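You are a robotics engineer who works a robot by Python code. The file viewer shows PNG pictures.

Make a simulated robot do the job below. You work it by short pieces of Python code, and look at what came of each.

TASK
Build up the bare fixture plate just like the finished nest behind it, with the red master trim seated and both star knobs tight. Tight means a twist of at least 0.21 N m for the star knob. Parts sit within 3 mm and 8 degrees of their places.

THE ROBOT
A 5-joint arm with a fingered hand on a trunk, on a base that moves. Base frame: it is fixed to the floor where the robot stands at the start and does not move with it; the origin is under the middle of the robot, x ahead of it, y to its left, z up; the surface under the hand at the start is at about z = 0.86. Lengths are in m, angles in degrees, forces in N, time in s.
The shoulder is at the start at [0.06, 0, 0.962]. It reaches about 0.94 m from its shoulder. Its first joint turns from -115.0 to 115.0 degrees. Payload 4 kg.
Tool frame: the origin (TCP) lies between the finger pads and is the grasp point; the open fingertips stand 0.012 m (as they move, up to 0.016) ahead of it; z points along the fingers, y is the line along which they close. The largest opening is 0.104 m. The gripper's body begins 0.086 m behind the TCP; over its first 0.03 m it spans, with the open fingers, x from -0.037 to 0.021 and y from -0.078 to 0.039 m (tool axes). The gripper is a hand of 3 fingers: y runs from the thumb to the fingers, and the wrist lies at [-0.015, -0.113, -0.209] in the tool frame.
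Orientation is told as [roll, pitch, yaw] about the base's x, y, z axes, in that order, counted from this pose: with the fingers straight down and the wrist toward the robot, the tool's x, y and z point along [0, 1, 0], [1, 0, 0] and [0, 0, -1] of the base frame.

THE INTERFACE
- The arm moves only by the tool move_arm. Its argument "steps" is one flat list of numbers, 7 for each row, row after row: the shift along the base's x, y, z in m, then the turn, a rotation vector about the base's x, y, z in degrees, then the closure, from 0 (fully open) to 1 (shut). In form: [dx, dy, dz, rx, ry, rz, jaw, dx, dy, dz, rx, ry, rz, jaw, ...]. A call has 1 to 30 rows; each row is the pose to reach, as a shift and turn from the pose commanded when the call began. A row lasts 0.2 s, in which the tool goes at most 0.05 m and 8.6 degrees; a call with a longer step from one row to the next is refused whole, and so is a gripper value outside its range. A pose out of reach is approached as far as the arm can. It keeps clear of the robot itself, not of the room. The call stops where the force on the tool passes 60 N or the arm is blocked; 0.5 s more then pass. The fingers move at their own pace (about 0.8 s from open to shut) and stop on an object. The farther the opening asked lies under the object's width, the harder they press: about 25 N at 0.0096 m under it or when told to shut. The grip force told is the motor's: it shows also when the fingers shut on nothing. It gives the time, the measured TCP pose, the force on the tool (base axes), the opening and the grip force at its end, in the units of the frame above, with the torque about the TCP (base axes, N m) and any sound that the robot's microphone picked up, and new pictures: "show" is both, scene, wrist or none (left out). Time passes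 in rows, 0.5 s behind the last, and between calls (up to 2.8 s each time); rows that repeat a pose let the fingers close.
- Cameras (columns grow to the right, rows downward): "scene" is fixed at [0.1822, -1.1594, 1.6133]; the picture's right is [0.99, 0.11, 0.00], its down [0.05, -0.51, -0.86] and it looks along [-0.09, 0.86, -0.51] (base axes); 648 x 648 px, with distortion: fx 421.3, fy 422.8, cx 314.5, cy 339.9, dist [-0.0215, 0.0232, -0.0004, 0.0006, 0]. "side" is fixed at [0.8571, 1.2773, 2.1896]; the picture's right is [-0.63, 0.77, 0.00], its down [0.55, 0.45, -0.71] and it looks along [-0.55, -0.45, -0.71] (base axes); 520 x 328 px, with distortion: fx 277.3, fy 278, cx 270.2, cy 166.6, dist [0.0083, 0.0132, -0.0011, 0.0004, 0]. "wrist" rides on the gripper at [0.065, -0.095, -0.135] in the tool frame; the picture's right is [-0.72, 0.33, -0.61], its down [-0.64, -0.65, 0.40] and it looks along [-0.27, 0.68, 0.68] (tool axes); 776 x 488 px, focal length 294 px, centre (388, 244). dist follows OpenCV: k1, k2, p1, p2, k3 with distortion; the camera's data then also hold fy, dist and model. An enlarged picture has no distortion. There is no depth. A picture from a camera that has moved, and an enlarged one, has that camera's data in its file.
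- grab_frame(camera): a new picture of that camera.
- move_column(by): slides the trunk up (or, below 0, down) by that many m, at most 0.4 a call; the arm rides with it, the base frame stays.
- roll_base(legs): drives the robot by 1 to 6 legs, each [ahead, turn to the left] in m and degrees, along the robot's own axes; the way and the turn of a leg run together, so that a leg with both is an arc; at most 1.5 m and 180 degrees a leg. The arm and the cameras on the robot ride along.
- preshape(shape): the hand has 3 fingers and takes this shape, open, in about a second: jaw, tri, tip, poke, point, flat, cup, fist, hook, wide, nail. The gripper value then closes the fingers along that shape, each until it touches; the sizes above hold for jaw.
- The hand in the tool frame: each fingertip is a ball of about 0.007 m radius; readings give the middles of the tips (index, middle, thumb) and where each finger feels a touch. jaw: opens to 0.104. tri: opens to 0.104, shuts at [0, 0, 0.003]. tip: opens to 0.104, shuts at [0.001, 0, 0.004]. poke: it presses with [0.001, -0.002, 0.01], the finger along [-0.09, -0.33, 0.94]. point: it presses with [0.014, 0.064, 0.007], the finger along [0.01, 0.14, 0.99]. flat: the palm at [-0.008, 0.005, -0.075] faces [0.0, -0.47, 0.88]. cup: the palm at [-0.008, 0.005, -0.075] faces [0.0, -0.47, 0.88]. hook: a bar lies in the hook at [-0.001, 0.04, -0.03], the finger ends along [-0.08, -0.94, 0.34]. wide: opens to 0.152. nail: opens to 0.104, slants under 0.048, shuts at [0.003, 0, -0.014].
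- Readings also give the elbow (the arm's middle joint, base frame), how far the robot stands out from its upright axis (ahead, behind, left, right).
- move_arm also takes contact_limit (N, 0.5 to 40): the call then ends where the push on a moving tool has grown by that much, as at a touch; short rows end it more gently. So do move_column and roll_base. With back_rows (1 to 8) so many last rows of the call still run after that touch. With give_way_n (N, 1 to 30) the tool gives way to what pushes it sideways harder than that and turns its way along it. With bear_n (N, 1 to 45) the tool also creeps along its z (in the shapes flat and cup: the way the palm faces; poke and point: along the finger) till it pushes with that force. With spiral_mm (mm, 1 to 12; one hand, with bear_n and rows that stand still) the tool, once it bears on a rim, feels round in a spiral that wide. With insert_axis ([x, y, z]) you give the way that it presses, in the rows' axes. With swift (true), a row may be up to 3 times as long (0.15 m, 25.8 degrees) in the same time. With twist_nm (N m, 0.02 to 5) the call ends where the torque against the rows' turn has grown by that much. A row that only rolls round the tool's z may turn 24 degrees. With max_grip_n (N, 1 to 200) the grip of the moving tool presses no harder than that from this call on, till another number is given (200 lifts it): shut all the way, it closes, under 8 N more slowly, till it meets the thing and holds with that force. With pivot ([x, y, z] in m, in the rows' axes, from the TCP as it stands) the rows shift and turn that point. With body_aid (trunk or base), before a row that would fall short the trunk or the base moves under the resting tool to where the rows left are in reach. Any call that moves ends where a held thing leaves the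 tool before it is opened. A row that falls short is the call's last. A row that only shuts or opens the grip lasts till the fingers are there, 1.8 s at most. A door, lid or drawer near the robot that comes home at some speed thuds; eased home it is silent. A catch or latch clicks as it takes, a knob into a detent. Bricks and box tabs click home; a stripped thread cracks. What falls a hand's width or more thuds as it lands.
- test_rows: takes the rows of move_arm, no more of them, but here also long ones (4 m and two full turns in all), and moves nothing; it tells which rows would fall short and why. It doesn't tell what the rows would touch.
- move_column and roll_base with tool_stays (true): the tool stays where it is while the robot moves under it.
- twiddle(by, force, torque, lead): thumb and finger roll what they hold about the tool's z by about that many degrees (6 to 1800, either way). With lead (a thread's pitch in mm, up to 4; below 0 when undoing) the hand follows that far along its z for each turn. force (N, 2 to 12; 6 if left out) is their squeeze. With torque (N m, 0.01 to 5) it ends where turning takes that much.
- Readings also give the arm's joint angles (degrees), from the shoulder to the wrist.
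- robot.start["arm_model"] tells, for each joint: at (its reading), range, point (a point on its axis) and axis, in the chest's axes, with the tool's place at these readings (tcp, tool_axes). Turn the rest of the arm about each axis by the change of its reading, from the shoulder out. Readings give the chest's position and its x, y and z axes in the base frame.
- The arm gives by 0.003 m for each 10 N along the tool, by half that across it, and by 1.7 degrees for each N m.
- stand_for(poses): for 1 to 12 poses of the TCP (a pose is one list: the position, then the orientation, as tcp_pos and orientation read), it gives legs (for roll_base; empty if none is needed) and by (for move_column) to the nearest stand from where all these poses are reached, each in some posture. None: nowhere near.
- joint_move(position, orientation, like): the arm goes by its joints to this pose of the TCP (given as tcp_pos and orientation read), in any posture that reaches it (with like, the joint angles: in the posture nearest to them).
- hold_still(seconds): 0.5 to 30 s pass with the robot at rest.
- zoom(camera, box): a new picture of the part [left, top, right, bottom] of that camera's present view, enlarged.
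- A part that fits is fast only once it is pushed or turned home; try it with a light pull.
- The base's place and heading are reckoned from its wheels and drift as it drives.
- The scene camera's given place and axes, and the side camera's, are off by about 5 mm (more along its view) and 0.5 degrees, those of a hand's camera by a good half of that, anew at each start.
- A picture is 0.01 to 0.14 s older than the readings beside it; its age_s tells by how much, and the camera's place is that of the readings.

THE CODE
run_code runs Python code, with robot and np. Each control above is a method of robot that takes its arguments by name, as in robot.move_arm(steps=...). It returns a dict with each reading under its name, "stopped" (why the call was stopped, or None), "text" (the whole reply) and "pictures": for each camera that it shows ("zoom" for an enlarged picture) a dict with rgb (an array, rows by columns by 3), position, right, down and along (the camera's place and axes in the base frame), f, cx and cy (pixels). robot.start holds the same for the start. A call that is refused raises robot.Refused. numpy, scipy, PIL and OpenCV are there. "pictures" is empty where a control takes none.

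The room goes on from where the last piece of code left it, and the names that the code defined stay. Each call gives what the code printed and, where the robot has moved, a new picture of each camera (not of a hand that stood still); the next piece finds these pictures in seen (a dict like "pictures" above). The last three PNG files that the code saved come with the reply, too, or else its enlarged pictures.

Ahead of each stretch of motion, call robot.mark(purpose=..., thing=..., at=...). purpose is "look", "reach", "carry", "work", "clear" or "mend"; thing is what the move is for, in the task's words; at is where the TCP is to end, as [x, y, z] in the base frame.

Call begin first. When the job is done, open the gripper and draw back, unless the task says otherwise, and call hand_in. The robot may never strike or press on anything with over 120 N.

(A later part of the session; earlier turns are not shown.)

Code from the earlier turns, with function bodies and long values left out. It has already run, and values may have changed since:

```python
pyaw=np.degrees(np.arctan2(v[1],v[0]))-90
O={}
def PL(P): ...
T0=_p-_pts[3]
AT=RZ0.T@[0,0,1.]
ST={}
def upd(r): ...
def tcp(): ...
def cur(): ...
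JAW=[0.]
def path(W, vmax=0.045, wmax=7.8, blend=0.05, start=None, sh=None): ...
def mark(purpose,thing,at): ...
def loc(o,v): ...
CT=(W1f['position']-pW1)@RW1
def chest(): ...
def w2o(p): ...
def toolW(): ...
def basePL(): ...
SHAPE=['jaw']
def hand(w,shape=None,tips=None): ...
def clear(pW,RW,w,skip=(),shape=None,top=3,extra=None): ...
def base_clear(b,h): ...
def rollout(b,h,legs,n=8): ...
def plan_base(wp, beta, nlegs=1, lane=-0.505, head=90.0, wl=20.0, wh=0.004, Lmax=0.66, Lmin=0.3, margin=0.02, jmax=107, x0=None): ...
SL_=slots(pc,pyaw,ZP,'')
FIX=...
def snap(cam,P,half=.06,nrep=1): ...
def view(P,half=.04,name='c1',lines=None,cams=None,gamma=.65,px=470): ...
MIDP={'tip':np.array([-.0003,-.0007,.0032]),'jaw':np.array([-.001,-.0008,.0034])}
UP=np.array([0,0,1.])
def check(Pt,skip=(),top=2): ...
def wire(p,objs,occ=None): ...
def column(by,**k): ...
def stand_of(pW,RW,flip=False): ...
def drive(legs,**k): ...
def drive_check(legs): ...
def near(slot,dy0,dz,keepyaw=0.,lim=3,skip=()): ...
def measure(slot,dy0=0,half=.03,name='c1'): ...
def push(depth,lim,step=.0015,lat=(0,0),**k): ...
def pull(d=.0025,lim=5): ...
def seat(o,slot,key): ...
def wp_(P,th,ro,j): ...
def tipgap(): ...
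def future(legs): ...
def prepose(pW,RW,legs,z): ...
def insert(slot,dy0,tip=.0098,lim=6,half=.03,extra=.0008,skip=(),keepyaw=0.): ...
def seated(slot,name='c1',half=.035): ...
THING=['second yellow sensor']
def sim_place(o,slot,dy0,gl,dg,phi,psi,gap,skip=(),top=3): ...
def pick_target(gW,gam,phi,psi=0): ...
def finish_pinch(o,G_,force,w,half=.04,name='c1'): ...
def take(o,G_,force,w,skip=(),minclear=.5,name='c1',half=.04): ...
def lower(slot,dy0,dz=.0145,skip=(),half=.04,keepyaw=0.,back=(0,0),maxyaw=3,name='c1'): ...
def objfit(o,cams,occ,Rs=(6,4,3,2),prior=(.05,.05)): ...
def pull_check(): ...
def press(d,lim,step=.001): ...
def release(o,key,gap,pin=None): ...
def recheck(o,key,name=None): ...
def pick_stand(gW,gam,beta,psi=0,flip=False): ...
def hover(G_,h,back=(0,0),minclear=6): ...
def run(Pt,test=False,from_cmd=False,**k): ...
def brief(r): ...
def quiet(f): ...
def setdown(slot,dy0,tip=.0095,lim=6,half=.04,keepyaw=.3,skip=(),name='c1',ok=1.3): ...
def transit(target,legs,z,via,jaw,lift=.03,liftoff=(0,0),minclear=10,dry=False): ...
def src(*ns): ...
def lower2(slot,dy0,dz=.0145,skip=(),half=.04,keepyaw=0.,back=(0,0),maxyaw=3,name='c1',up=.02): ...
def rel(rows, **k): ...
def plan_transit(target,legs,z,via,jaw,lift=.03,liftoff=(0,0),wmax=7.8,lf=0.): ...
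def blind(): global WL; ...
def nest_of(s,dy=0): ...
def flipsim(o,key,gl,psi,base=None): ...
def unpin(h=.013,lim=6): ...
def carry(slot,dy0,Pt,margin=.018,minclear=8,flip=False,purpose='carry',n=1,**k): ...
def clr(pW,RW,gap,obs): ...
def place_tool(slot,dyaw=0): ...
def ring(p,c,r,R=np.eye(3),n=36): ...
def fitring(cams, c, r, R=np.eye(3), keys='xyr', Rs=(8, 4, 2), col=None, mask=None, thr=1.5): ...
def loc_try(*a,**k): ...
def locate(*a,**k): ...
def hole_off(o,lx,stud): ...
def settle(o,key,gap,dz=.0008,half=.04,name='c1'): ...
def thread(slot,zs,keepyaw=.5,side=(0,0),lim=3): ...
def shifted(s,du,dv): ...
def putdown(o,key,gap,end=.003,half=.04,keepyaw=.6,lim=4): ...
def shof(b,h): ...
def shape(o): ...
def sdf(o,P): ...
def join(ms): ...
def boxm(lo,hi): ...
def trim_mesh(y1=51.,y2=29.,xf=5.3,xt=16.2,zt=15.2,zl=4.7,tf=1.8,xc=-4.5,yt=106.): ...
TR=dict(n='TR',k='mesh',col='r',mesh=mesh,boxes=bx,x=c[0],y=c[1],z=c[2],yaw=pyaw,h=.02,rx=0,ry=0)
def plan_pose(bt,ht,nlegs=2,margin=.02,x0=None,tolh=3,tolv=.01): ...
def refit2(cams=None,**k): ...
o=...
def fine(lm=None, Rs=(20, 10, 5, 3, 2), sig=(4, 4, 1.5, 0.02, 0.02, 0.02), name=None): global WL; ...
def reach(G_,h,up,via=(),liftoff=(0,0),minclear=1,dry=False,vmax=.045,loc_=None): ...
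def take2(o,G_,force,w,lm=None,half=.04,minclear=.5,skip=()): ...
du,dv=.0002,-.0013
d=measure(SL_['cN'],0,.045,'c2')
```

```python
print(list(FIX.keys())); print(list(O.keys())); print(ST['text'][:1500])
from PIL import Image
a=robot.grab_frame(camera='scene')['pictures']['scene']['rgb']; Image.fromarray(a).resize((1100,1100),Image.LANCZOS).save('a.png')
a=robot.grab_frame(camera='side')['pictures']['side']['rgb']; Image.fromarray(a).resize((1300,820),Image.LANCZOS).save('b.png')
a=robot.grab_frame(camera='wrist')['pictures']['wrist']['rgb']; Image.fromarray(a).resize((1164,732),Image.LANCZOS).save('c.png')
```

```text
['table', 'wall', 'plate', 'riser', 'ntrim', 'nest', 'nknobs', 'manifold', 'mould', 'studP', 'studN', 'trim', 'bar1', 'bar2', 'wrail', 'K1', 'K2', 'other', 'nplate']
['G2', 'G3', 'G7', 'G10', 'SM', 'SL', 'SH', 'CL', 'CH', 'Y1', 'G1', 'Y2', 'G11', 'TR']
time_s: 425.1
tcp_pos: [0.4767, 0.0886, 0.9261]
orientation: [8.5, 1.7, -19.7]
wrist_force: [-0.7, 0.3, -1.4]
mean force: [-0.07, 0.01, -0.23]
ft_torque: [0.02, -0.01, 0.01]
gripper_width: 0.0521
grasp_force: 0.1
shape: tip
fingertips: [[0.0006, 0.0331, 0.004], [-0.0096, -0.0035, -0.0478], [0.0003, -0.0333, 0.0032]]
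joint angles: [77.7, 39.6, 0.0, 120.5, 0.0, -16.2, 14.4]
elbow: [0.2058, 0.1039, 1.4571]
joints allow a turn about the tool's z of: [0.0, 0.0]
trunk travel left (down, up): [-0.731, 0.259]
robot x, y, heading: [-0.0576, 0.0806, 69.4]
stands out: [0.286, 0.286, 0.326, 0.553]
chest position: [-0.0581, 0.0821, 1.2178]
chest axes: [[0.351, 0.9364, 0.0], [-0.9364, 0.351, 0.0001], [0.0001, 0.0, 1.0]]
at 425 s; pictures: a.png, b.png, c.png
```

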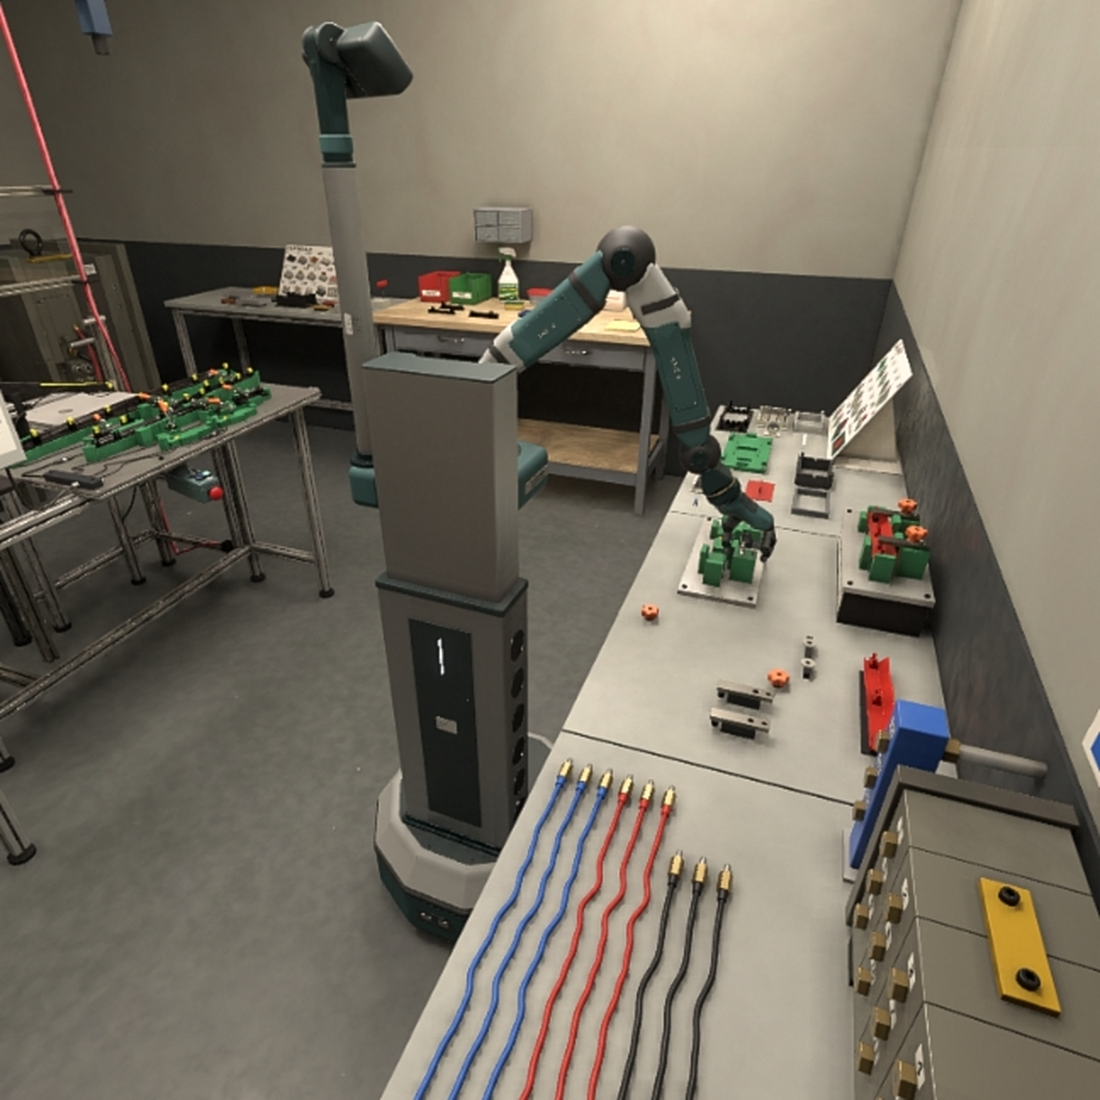

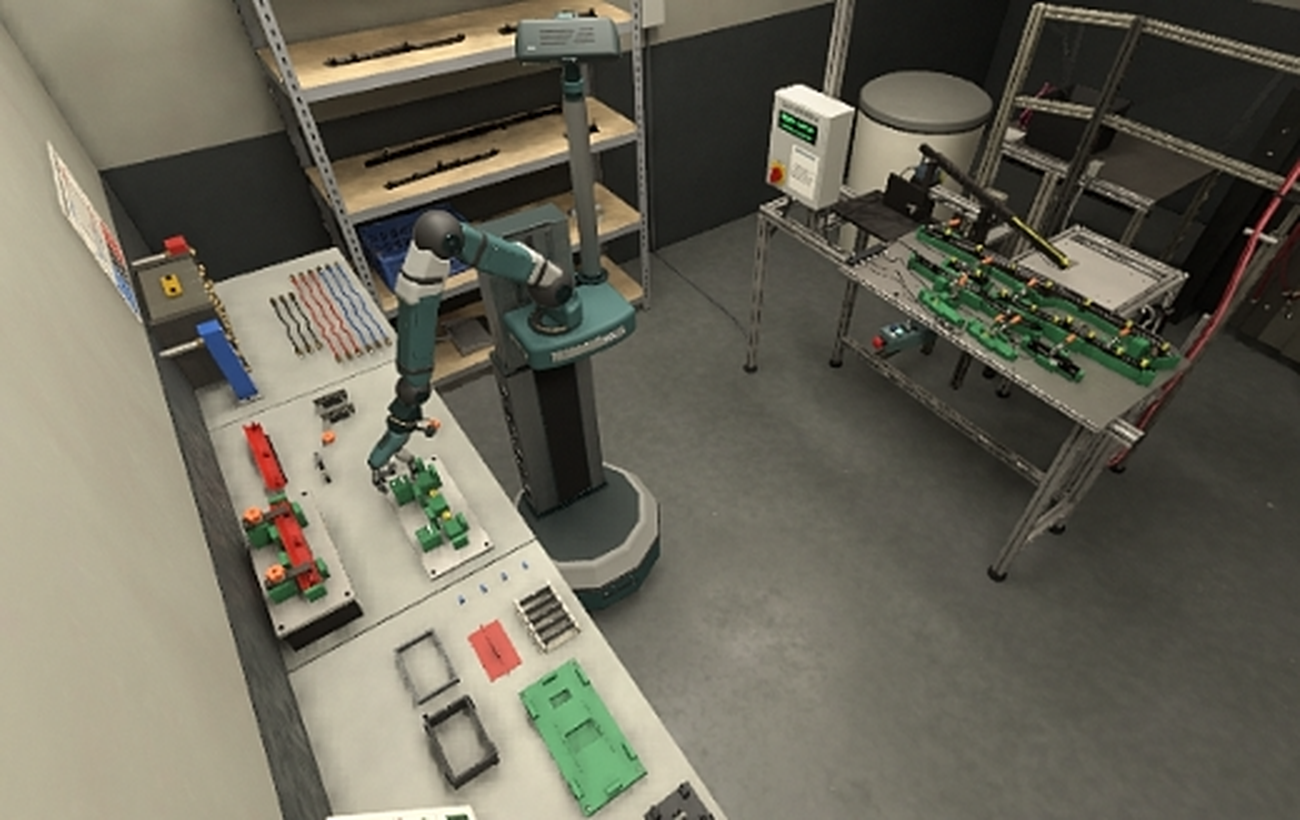

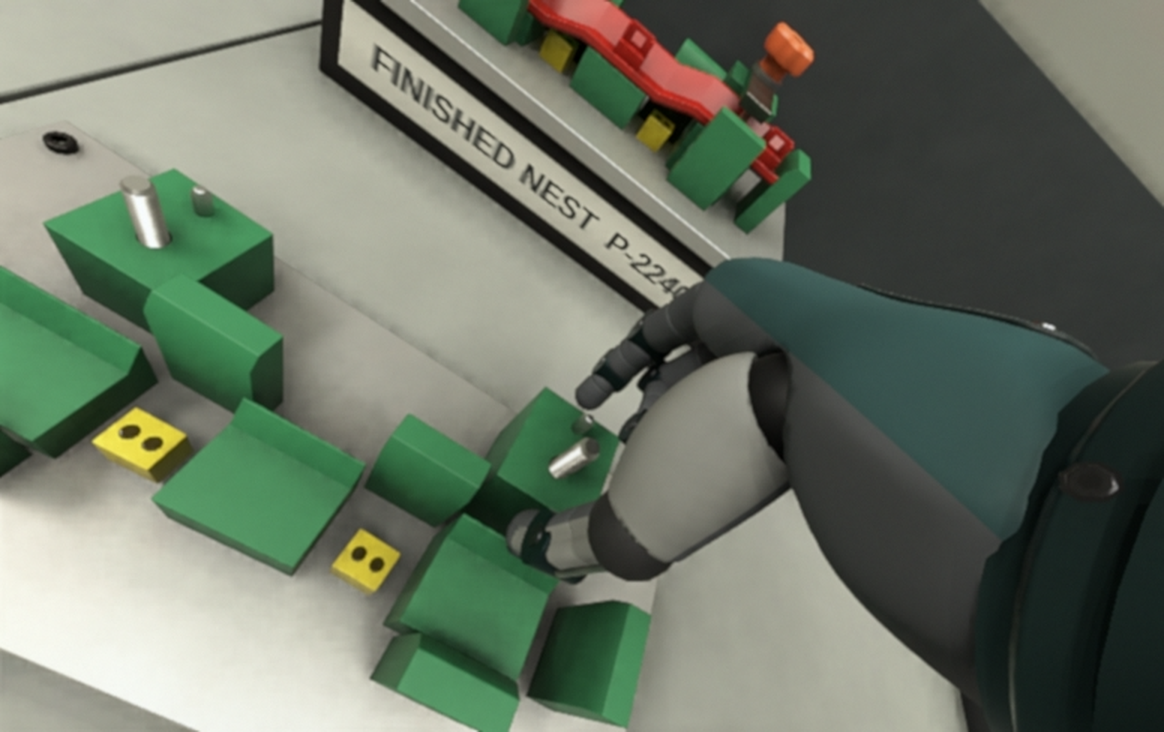

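```python
import inspect
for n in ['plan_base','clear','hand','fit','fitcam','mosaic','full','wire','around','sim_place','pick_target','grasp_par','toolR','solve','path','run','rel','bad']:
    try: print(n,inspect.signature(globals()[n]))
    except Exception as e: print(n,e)
for n in ['finish_pinch','sim_place','pick_target','grasp_par','toolR','solve','par','path','run','rel','bad','landmarks','shape']:
    try: src(n)
    except Exception as e: print(n,e)
print(MIDP, {k:(v if k not in('mesh','boxes') else '..') for k,v in TR.items()})
c=loc(TR,[0,0,.015]); cs=snap('scene',c,.14); cd=snap('side',c,.14)
view(c,.14,'a',None,cams=[cs,cd],px=760); view(c,.14,'b',lambda k:wire(k,[TR]),cams=[cs,cd],px=760)
```

```text
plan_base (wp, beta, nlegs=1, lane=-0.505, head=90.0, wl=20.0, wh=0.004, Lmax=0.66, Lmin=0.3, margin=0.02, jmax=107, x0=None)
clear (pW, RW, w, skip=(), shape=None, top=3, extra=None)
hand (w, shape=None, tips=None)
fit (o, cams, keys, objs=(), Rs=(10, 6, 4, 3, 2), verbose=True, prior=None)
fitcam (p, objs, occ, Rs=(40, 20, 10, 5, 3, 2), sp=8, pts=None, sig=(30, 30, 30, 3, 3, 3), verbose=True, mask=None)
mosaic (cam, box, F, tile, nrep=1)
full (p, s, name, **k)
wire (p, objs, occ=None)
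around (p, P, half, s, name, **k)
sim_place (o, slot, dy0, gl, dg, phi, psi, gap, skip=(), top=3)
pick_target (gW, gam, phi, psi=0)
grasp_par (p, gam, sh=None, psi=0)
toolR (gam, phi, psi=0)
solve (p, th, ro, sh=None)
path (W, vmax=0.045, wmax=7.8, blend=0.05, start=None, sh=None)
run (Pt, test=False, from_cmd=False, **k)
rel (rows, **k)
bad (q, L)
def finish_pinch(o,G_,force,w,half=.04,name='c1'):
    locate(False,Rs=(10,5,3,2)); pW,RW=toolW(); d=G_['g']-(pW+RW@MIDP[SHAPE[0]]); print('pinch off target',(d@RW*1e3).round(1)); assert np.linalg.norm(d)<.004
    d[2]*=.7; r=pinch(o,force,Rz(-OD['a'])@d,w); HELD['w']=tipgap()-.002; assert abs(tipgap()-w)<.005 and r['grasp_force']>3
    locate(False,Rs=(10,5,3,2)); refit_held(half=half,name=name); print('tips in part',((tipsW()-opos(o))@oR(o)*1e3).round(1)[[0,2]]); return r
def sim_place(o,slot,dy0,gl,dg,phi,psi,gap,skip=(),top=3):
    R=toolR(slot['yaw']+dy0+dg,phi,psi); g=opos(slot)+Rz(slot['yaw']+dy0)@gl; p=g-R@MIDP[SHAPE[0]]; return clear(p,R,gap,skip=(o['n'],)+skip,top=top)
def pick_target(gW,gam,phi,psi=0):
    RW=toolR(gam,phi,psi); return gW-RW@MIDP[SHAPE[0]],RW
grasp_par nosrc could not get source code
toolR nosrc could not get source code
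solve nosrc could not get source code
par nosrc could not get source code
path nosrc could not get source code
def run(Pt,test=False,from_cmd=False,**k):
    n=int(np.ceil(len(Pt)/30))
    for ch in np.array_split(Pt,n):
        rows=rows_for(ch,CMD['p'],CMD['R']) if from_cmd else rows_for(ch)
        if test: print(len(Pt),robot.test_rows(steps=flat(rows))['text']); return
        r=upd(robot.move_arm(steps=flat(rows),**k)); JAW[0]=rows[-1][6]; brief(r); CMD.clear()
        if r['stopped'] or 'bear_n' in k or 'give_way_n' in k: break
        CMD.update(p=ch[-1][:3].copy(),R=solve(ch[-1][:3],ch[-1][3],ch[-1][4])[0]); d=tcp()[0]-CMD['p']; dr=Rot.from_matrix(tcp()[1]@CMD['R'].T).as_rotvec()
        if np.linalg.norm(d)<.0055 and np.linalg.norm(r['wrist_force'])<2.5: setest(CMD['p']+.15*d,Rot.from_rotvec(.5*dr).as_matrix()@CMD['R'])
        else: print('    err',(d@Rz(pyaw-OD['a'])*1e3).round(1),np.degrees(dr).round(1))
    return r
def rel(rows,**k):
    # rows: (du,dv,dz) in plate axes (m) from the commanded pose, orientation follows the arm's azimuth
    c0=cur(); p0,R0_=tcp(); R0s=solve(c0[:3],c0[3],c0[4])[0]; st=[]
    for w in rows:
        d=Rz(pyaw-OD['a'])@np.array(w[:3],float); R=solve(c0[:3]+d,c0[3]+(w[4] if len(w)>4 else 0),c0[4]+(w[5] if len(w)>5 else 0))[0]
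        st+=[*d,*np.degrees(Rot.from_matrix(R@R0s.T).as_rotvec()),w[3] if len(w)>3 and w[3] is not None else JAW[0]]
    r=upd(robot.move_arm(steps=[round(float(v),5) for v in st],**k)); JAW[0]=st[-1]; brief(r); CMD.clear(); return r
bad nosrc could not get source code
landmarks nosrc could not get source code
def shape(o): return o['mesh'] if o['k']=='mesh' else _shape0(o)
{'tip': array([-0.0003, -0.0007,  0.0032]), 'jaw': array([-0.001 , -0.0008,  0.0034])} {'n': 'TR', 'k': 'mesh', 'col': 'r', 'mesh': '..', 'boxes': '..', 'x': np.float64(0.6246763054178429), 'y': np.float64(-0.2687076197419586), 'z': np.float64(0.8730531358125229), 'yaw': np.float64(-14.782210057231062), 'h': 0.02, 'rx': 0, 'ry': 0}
at 425 s; pictures: a.png, b.png
```

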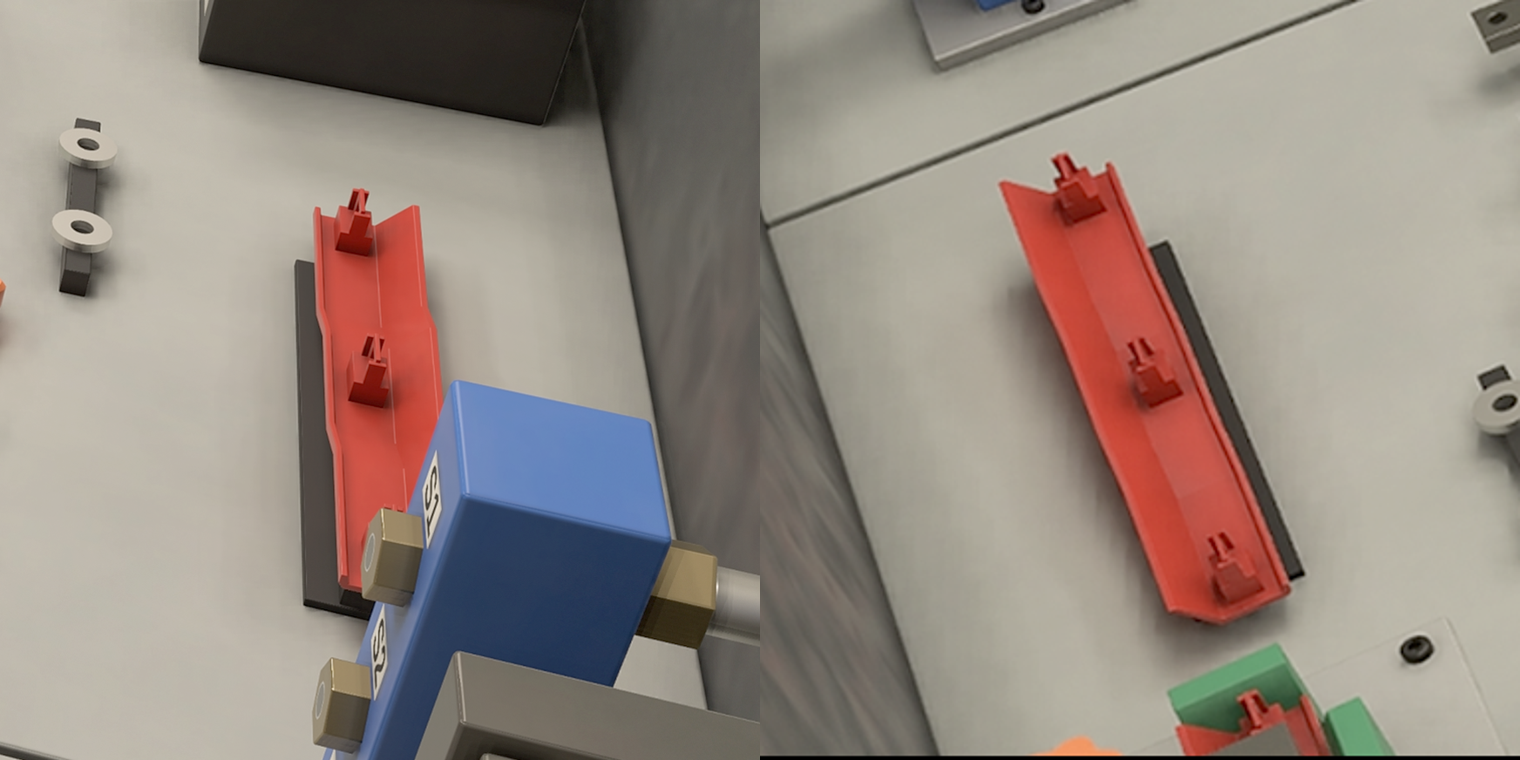

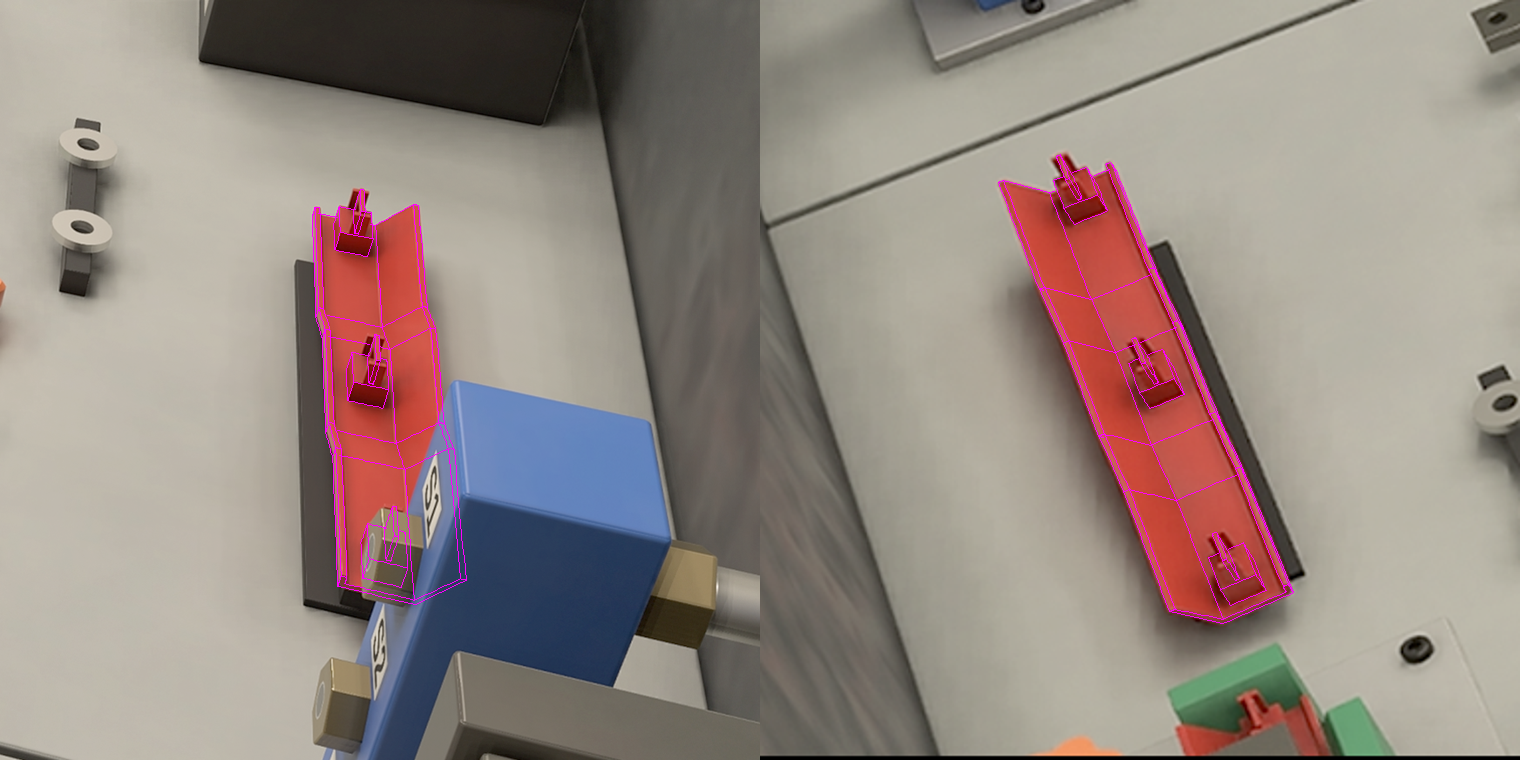

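```python
c=loc(TR,[-.0045,0,.02]); view(c,.025,'a',None,cams=[snap('scene',c,.03),snap('side',c,.03)],px=700)
c=loc(TR,[-.0045,.106,.012]); view(c,.025,'b',None,cams=[snap('scene',c,.03),snap('side',c,.03)],px=700)
print(TR['boxes']); print((TR['mesh'][0][:16]*1e3).round(1))
for k,o in O.items(): 
    V,F=shape(o); P=np.array([PL(loc(o,v)) for v in V]); print(k,(P.min(0)*1e3).round(1),(P.max(0)*1e3).round(1))
print(AT,CT,T0)
```

```text
[(array([-0.0105, -0.115 ,  0.0178]), array([ 0.0015, -0.097 ,  0.0266])), (array([-0.0075, -0.115 ,  0.0266]), array([-0.0015, -0.097 ,  0.0376])), (array([-0.0105, -0.009 ,  0.0098]), array([0.0015, 0.009 , 0.0186])), (array([-0.0075, -0.009 ,  0.0186]), array([-0.0015,  0.009 ,  0.0296])), (array([-0.0105,  0.097 ,  0.0018]), array([0.0015, 0.115 , 0.0106])), (array([-0.0075,  0.097 ,  0.0106]), array([-0.0015,  0.115 ,  0.0216])), (array([-0.018, -0.12 ,  0.016]), array([ 0.0063, -0.052 ,  0.0178])), (array([-0.018, -0.12 ,  0.016]), array([-0.0162, -0.052 ,  0.0207])), (array([ 0.0053, -0.12  ,  0.016 ]), array([ 0.009, -0.052,  0.019])), (array([ 0.0075, -0.12  ,  0.019 ]), array([ 0.0112, -0.052 ,  0.0221])), (array([ 0.0097, -0.12  ,  0.0221]), array([ 0.0133, -0.052 ,  0.0251])), (array([ 0.0118, -0.12  ,  0.0251]), array([ 0.0155, -0.052 ,  0.0282])), (array([ 0.014 , -0.12  ,  0.0282]), array([ 0.0177, -0.052 ,  0.0312])), (array([-0.018, -0.052,  0.015]), array([ 0.0063, -0.046 ,  0.0168])), (array([-0.018, -0.052,  0.015]), array([-0.0162, -0.046 ,  0.0197])), (array([ 0.0053, -0.052 ,  0.015 ]), array([ 0.009, -0.046,  0.018])), (array([ 0.0075, -0.052 ,  0.018 ]), array([ 0.0112, -0.046 ,  0.0211])), (array([ 0.0097, -0.052 ,  0.0211]), array([ 0.0133, -0.046 ,  0.0241])), (array([ 0.0118, -0.052 ,  0.0241]), array([ 0.0155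, -0.046 ,  0.0272])), (array([ 0.014 , -0.052 ,  0.0272]), array([ 0.0177, -0.046 ,  0.0302])), (array([-0.018, -0.046,  0.013]), array([ 0.0063, -0.04  ,  0.0148])), (array([-0.018, -0.046,  0.013]), array([-0.0162, -0.04  ,  0.0177])), (array([ 0.0053, -0.046 ,  0.013 ]), array([ 0.009, -0.04 ,  0.016])), (array([ 0.0075, -0.046 ,  0.016 ]), array([ 0.0112, -0.04  ,  0.0191])), (array([ 0.0097, -0.046 ,  0.0191]), array([ 0.0133, -0.04  ,  0.0221])), (array([ 0.0118, -0.046 ,  0.0221]), array([ 0.0155, -0.04  ,  0.0252])), (array([ 0.014 , -0.046 ,  0.0252]), array([ 0.0177, -0.04  ,  0.0282])), (array([-0.018, -0.04 ,  0.011]), array([ 0.0063, -0.034 ,  0.0128])), (array([-0.018, -0.04 ,  0.011]), array([-0.0162, -0.034 ,  0.0157])), (array([ 0.0053, -0.04  ,  0.011 ]), array([ 0.009, -0.034,  0.014])), (array([ 0.0075, -0.04  ,  0.014 ]), array([ 0.0112, -0.034 ,  0.0171])), (array([ 0.0097, -0.04  ,  0.0171]), array([ 0.0133, -0.034 ,  0.0201])), (array([ 0.0118, -0.04  ,  0.0201]), array([ 0.0155, -0.034 ,  0.0232])), (array([ 0.014 , -0.04  ,  0.0232]), array([ 0.0177, -0.034 ,  0.0262])), (array([-0.018, -0.034,  0.009]), array([ 0.0063, -0.028 ,  0.0108])), (array([-0.018, -0.034,  0.009]), array([-0.0162, -0.028 ,  0.0137])), (array([ 0.0053, -0.034 ,  0.009 ]), array([ 0.009, -0.028,  0.012])), (array([ 0.0075, -0.034 ,  0.012 ]), array([ 0.0112, -0.028 ,  0.0151])), (array([ 0.0097, -0.034 ,  0.0151]), array([ 0.0133, -0.028 ,  0.0181])), (array([ 0.0118, -0.034 ,  0.0181]), array([ 0.0155, -0.028 ,  0.0212])), (array([ 0.014 , -0.034 ,  0.0212]), array([ 0.0177, -0.028 ,  0.0242])), (array([-0.018, -0.028,  0.008]), array([0.0063, 0.028 , 0.0098])), (array([-0.018, -0.028,  0.008]), array([-0.0162,  0.028 ,  0.0127])), (array([ 0.0053, -0.028 ,  0.008 ]), array([0.009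, 0.028, 0.011])), (array([ 0.0075, -0.028 ,  0.011 ]), array([0.0112, 0.028 , 0.0141])), (array([ 0.0097, -0.028 ,  0.0141]), array([0.0133, 0.028 , 0.0171])), (array([ 0.0118, -0.028 ,  0.0171]), array([0.0155, 0.028 , 0.0202])), (array([ 0.014 , -0.028 ,  0.0202]), array([0.0177, 0.028 , 0.0232])), (array([-0.018,  0.028,  0.007]), array([0.0063, 0.034 , 0.0088])), (array([-0.018,  0.028,  0.007]), array([-0.0162,  0.034 ,  0.0117])), (array([0.0053, 0.028 , 0.007 ]), array([0.009, 0.034, 0.01 ])), (array([0.0075, 0.028 , 0.01  ]), array([0.0112, 0.034 , 0.0131])), (array([0.0097, 0.028 , 0.0131]), array([0.0133, 0.034 , 0.0161])), (array([0.0118, 0.028 , 0.0161]), array([0.0155, 0.034 , 0.0192])), (array([0.014 , 0.028 , 0.0192]), array([0.0177, 0.034 , 0.0222])), (array([-0.018,  0.034,  0.005]), array([0.0063, 0.04  , 0.0068])), (array([-0.018,  0.034,  0.005]), array([-0.0162,  0.04  ,  0.0097])), (array([0.0053, 0.034 , 0.005 ]), array([0.009, 0.04 , 0.008])), (array([0.0075, 0.034 , 0.008 ]), array([0.0112, 0.04  , 0.0111])), (array([0.0097, 0.034 , 0.0111]), array([0.0133, 0.04  , 0.0141])), (array([0.0118, 0.034 , 0.0141]), array([0.0155, 0.04  , 0.0172])), (array([0.014 , 0.034 , 0.0172]), array([0.0177, 0.04  , 0.0202])), (array([-0.018,  0.04 ,  0.003]), array([0.0063, 0.046 , 0.0048])), (array([-0.018,  0.04 ,  0.003]), array([-0.0162,  0.046 ,  0.0077])), (array([0.0053, 0.04  , 0.003 ]), array([0.009, 0.046, 0.006])), (array([0.0075, 0.04  , 0.006 ]), array([0.0112, 0.046 , 0.0091])), (array([0.0097, 0.04  , 0.0091]), array([0.0133, 0.046 , 0.0121])), (array([0.0118, 0.04  , 0.0121]), array([0.0155, 0.046 , 0.0152])), (array([0.014 , 0.04  , 0.0152]), array([0.0177, 0.046 , 0.0182])), (array([-0.018,  0.046,  0.001]), array([0.0063, 0.052 , 0.0028])), (array([-0.018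,  0.046,  0.001]), array([-0.0162,  0.052 ,  0.0057])), (array([0.0053, 0.046 , 0.001 ]), array([0.009, 0.052, 0.004])), (array([0.0075, 0.046 , 0.004 ]), array([0.0112, 0.052 , 0.0071])), (array([0.0097, 0.046 , 0.0071]), array([0.0133, 0.052 , 0.0101])), (array([0.0118, 0.046 , 0.0101]), array([0.0155, 0.052 , 0.0132])), (array([0.014 , 0.046 , 0.0132]), array([0.0177, 0.052 , 0.0162])), (array([-0.018,  0.052,  0.   ]), array([0.0063, 0.12  , 0.0018])), (array([-0.018,  0.052,  0.   ]), array([-0.0162,  0.12  ,  0.0047])), (array([0.0053, 0.052 , 0.    ]), array([0.009, 0.12 , 0.003])), (array([0.0075, 0.052 , 0.003 ]), array([0.0112, 0.12  , 0.0061])), (array([0.0097, 0.052 , 0.0061]), array([0.0133, 0.12  , 0.0091])), (array([0.0118, 0.052 , 0.0091]), array([0.0155, 0.12  , 0.0122])), (array([0.014 , 0.052 , 0.0122]), array([0.0177, 0.12  , 0.0152]))]
[[ -18.  -120.    16. ]
 [   6.3 -120.    16. ]
 [  18.  -120.    31.2]
 [  16.2 -120.    31.2]
 [   5.3 -120.    17.8]
 [ -16.2 -120.    17.8]
 [ -16.2 -120.    20.7]
 [ -18.  -120.    20.7]
 [ -18.   -52.    16. ]
 [   6.3  -52.    16. ]
 [  18.   -52.    31.2]
 [  16.2  -52.    31.2]
 [   5.3  -52.    17.8]
 [ -16.2  -52.    17.8]
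 [ -16.2  -52.    20.7]
 [ -18.   -52.    20.7]]
G2 [-47.7  63.2  12. ] [-33.6  97.   43.5]
G3 [-47.8 -97.3  12. ] [-33.7 -63.5  63.5]
G7 [ -32.2 -135.1   12. ] [   1.7 -121.    63.5]
G10 [-32.2 120.8  12. ] [  1.7 135.3  43.5]
SM [-32.6 -21.9  12. ] [ 2.8 22.3 46.4]
SL [-32.8  57.8  12. ] [  2.4 101.8  38.4]
SH [ -32.5 -101.5   12. ] [  2.3 -57.7  54.4]
CL [15.7 60.  12. ] [ 59.5 100.   49.4]
CH [  14.8 -100.    12. ] [ 59.4 -59.7  65.4]
Y1 [-26.1 -48.4  11.7] [-12.3 -31.4  28.2]
G1 [ 5.3 22.5 12. ] [19.2 56.3 63.5]
Y2 [-26.   31.4  11.7] [-12.3  48.4  28.2]
G11 [  5.2 -56.9  12. ] [ 19.1 -23.2  63.5]
TR [ 262.5 -525.    12.3] [ 298.5 -285.    49.9]
[0.     0.6017 0.7987] [ 0.065  -0.0924 -0.1337] [0.0353 0.0151 0.2354]
at 425 s; pictures: a.png, b.png
```

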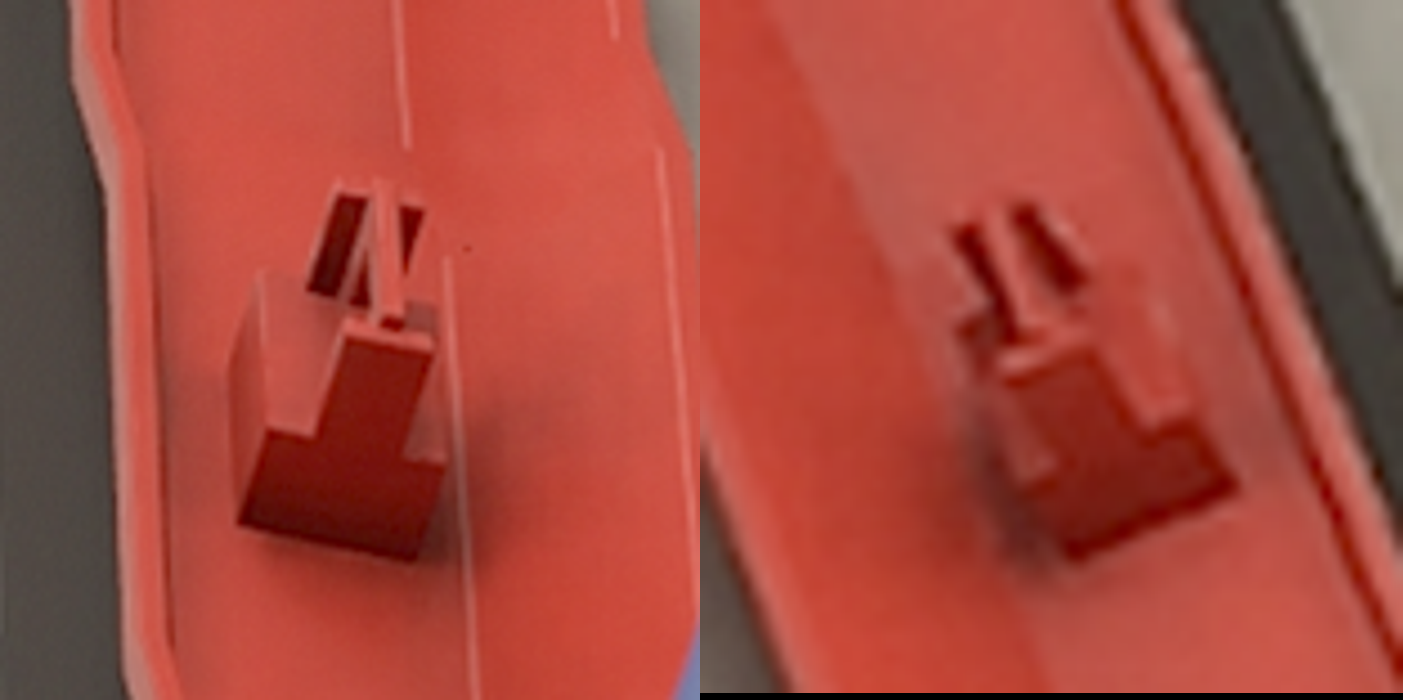

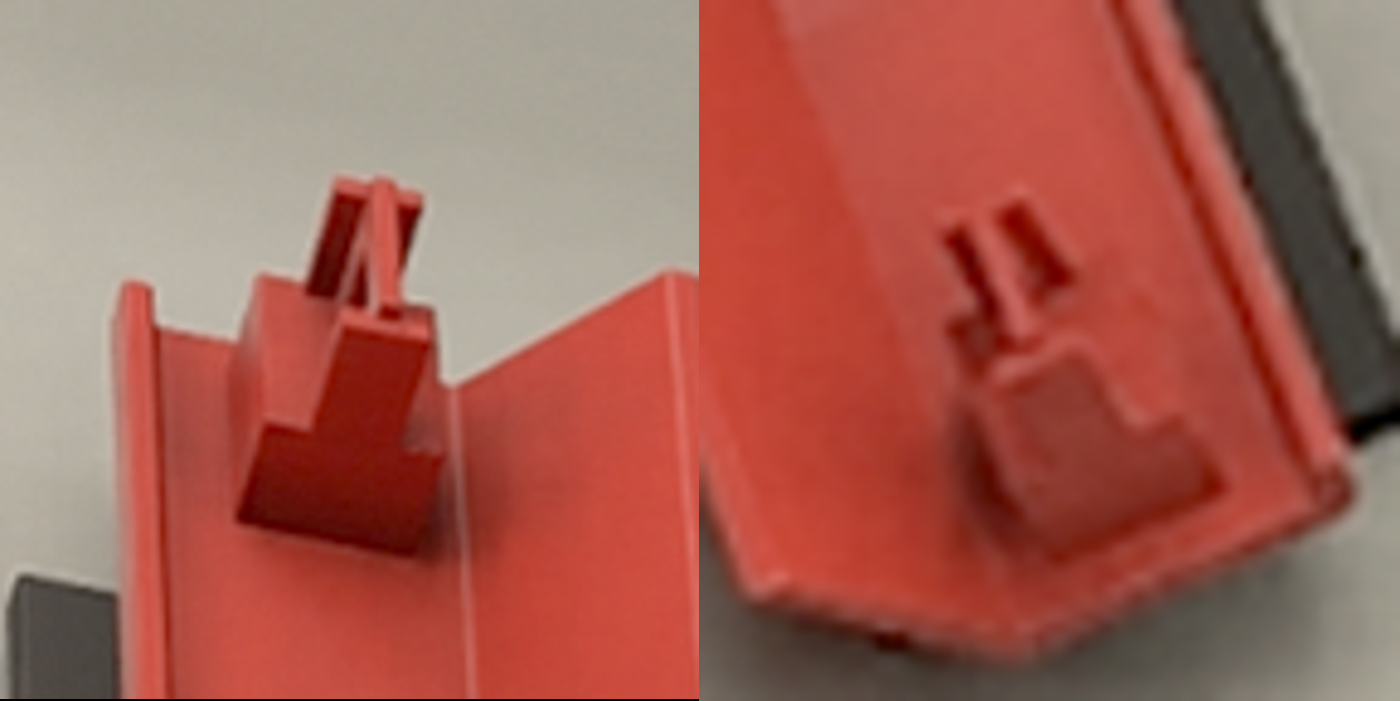

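```python
THING[0]='red master trim'
print(FIX['trim'], SL_['tr'].keys())
def tipsat(w,sh='jaw'):
    return hand(w,sh)
h_=hand(.036,'jaw'); print(type(h_), [np.shape(x) for x in h_] if isinstance(h_,tuple) else np.shape(h_))
SHAPE[0]='jaw'
gl=np.array([0,0,.0168])
for psi in(-12,-15,-18):
  for gap in(.037,.048):
    print(psi,gap,'place',sim_place(TR,SL_['tr'],0,gl,0,0,psi,gap,top=4))
    p,R=pick_target(loc(TR,gl),pyaw,0,psi); print('   pick',clear(p,R,gap,skip=('TR',),top=3), stand_of(p,R))
SHAPE[0]='tip'
print(basePL(),chest())
```

```text
{'n': 'tstand', 'k': 'box', 'col': None, 'x': np.float64(0.6207834962079941), 'y': np.float64(-0.26768699158683307), 'z': np.float64(0.8607786966316282), 'yaw': np.float64(-14.782393326813278), 't': 0.03699999999999998, 'w': 0.20400000000000001, 'h': 0.012} dict_keys(['n', 'k', 'col', 'mesh', 'boxes', 'x', 'y', 'z', 'yaw', 'h', 'rx', 'ry'])
<class 'numpy.ndarray'> (74, 4)
-12 0.037 place [(1.2, 'SM', 41), (5.9, 'G11', 23), (7.3, 'G1', 3), (23.4, 'plate', 41)]
   pick [(5.1, 'tstand', 41), (16.9, 'table', 41), (55.7, 'wall', 30)] (array([ 0.1261, -0.4191,  0.2137]), np.float64(0.0001418003064941331))
-12 0.048 place [(5.7, 'SM', 41), (6.2, 'G11', 22), (7.4, 'G1', 3), (22.3, 'plate', 41)]
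   pick [(6.2, 'tstand', 41), (15.8, 'table', 41), (53.4, 'wall', 30)] (array([ 0.1261, -0.4191,  0.2137]), np.float64(0.0001418003064941331))
-15 0.037 place [(0.3, 'SM', 41), (5.9, 'G11', 23), (7.4, 'G1', 3), (22.1, 'plate', 41)]
   pick [(3.8, 'tstand', 41), (15.6, 'table', 41), (58.3, 'wall', 30)] (array([ 0.1167, -0.4191,  0.2053]), np.float64(0.00013580685336478382))
-15 0.048 place [(5.1, 'SM', 41), (6.1, 'G11', 22), (7.6, 'G1', 3), (20.7, 'plate', 41)]
   pick [(4.7, 'tstand', 41), (14.2, 'table', 41), (55.9, 'wall', 30)] (array([ 0.1167, -0.4191,  0.2053]), np.float64(0.00013580685336478382))
-18 0.037 place [(-0.5, 'SM', 41), (6.1, 'G11', 23), (7.6, 'G1', 3), (20.9, 'plate', 41)]
   pick [(2.5, 'tstand', 41), (14.3, 'table', 41), (60.9, 'wall', 30)] (array([ 0.1077, -0.4191,  0.1965]), np.float64(0.00013064306529031455))
-18 0.048 place [(4.5, 'SM', 41), (6.1, 'G11', 22), (7.8, 'G1', 2), (19.2, 'plate', 41)]
   pick [(3.2, 'tstand', 41), (12.6, 'table', 41), (58.6, 'wall', 30)] (array([ 0.1077, -0.4191,  0.1965]), np.float64(0.00013064306529031455))
(array([-0.466 , -0.2568]), np.float64(88.0483001456561)) (array([-0.037 ,  0.1383,  1.2178]), 69.45200175204216)
at 425 s; pictures: none, as the robot has not moved
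```

```python
SHAPE[0]='jaw'
G_=dict(g=loc(TR,[0,0,.0175]),gam=pyaw,psi=-18,gap=.050)
tg=pick_target(G_['g'],G_['gam'],0,G_['psi']); print(stand_of(*tg))
legs=plan_base(*stand_of(*tg),1,lane=-.505,head=80,wl=5,wh=.001,margin=.018)
SHAPE[0]='tip'
print(legs)
c0=cur(); s0=np.r_[c0[:3]+UP*.004,c0[3:],JAW[0]]
Pt=np.r_[[s0],path([wp_(c0[:3]+UP*.085,*c0[3:],JAW[0])],start=s0,vmax=.035)]; check(Pt); print(len(Pt))
print([ (b.round(3),round(h,1),round(base_clear(b,h),3)) for b,h in rollout(*basePL(),legs,6)])
```

```text
(array([ 0.1077, -0.4191,  0.1972]), np.float64(0.00013064306529031455))
legs [[-0.2229, -10.17]] end [-0.493 -0.478] 77.9 wrist r 0.588 clear 0.019 cost 0.24
[[-0.2229, -10.17]]
clear: CH/3 CH/14 studN/28 studN/48 studN/56
5
[(array([-0.468, -0.294]), np.float64(86.4), np.float64(0.082)), (array([-0.471, -0.331]), np.float64(84.7), np.float64(0.058)), (array([-0.475, -0.368]), np.float64(83.0), np.float64(0.032)), (array([-0.48 , -0.405]), np.float64(81.3), np.float64(0.02)), (array([-0.486, -0.441]), np.float64(79.6), np.float64(0.022)), (array([-0.493, -0.478]), np.float64(77.9), np.float64(0.023))]
at 425 s; pictures: none, as the robot has not moved
```

```python
mark('clear','clamp block',Pt[-1][:3]); r=run(Pt); assert not r['stopped']
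mark('reach',THING[0],w2o(G_['g']))
r=upd(robot.preshape(shape='jaw')); SHAPE[0]='jaw'; JAW[0]=0.; brief(r); print(r['fingertips'])
locate(False,Rs=(10,5,3,2))
assert drive_check(legs)>15
r=drive(legs); print(r['stopped']); locate(True,name='a'); print(basePL(),PL(toolW()[0]))
```

```text
t 426.6 F [0.2, -0.2, -0.4] w 0.0521 g 0.0 j [78, 26, 122, -5, 14] 
t 427.5 F [0.5, 0.0, 0.5] w 0.1014 g 0.0 j [78, 26, 122, -5, 14] 
[[0.0064, 0.0551, 0.0042], [-0.0107, 0.0529, 0.0056], [0.0004, -0.0589, 0.0023]]
tool corr [ 1.3 -0.1 -2.5] [ 0.12 -0.09 -0.  ] dz -1.5 base [-0.4647 -0.2569] 88.05
drive: hand (80.8, 'G7') base [81, 57, 31, 19, 21, 22]
t 429.4 F [-0.4, 0.1, 0.1] w 0.1032 g 0.1 j [78, 26, 122, -5, 14] 
    base by wheels [-0.492 -0.472] 78.1
None
LOCATE REJECTED [ 1.2 -1.5 -6.7] [ 0.84 -1.17  0.29]
(array([-0.504 , -0.4525]), np.float64(76.56291591449232)) [ 0.0236 -0.3796  0.1521]
at 429 s; pictures: scene, wrist, side, c0.png, a.png
```

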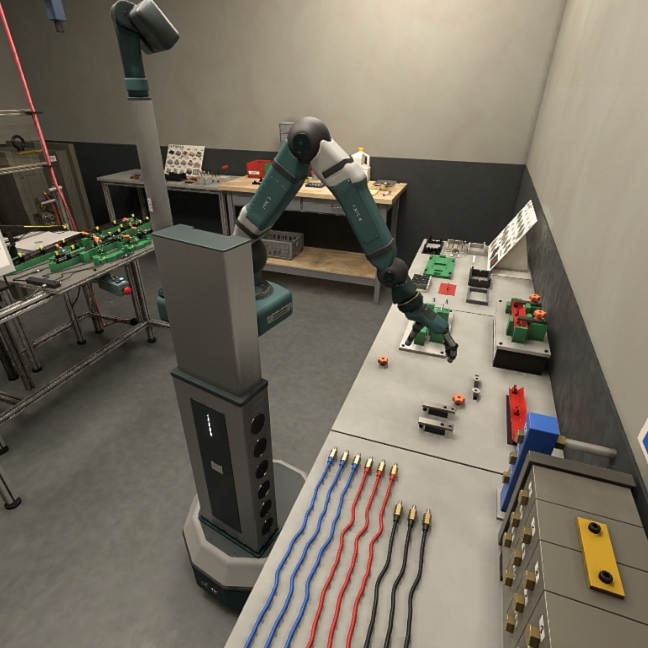

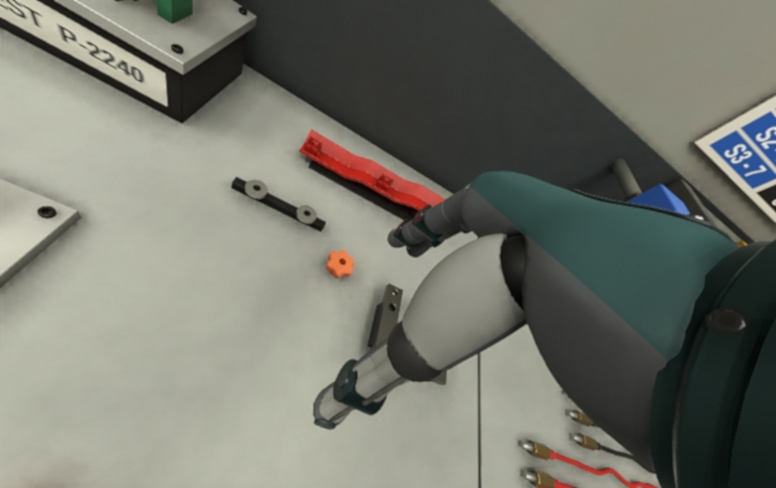

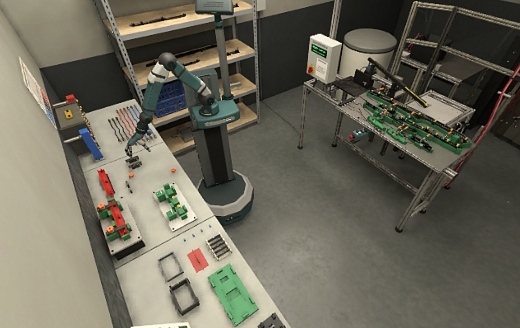

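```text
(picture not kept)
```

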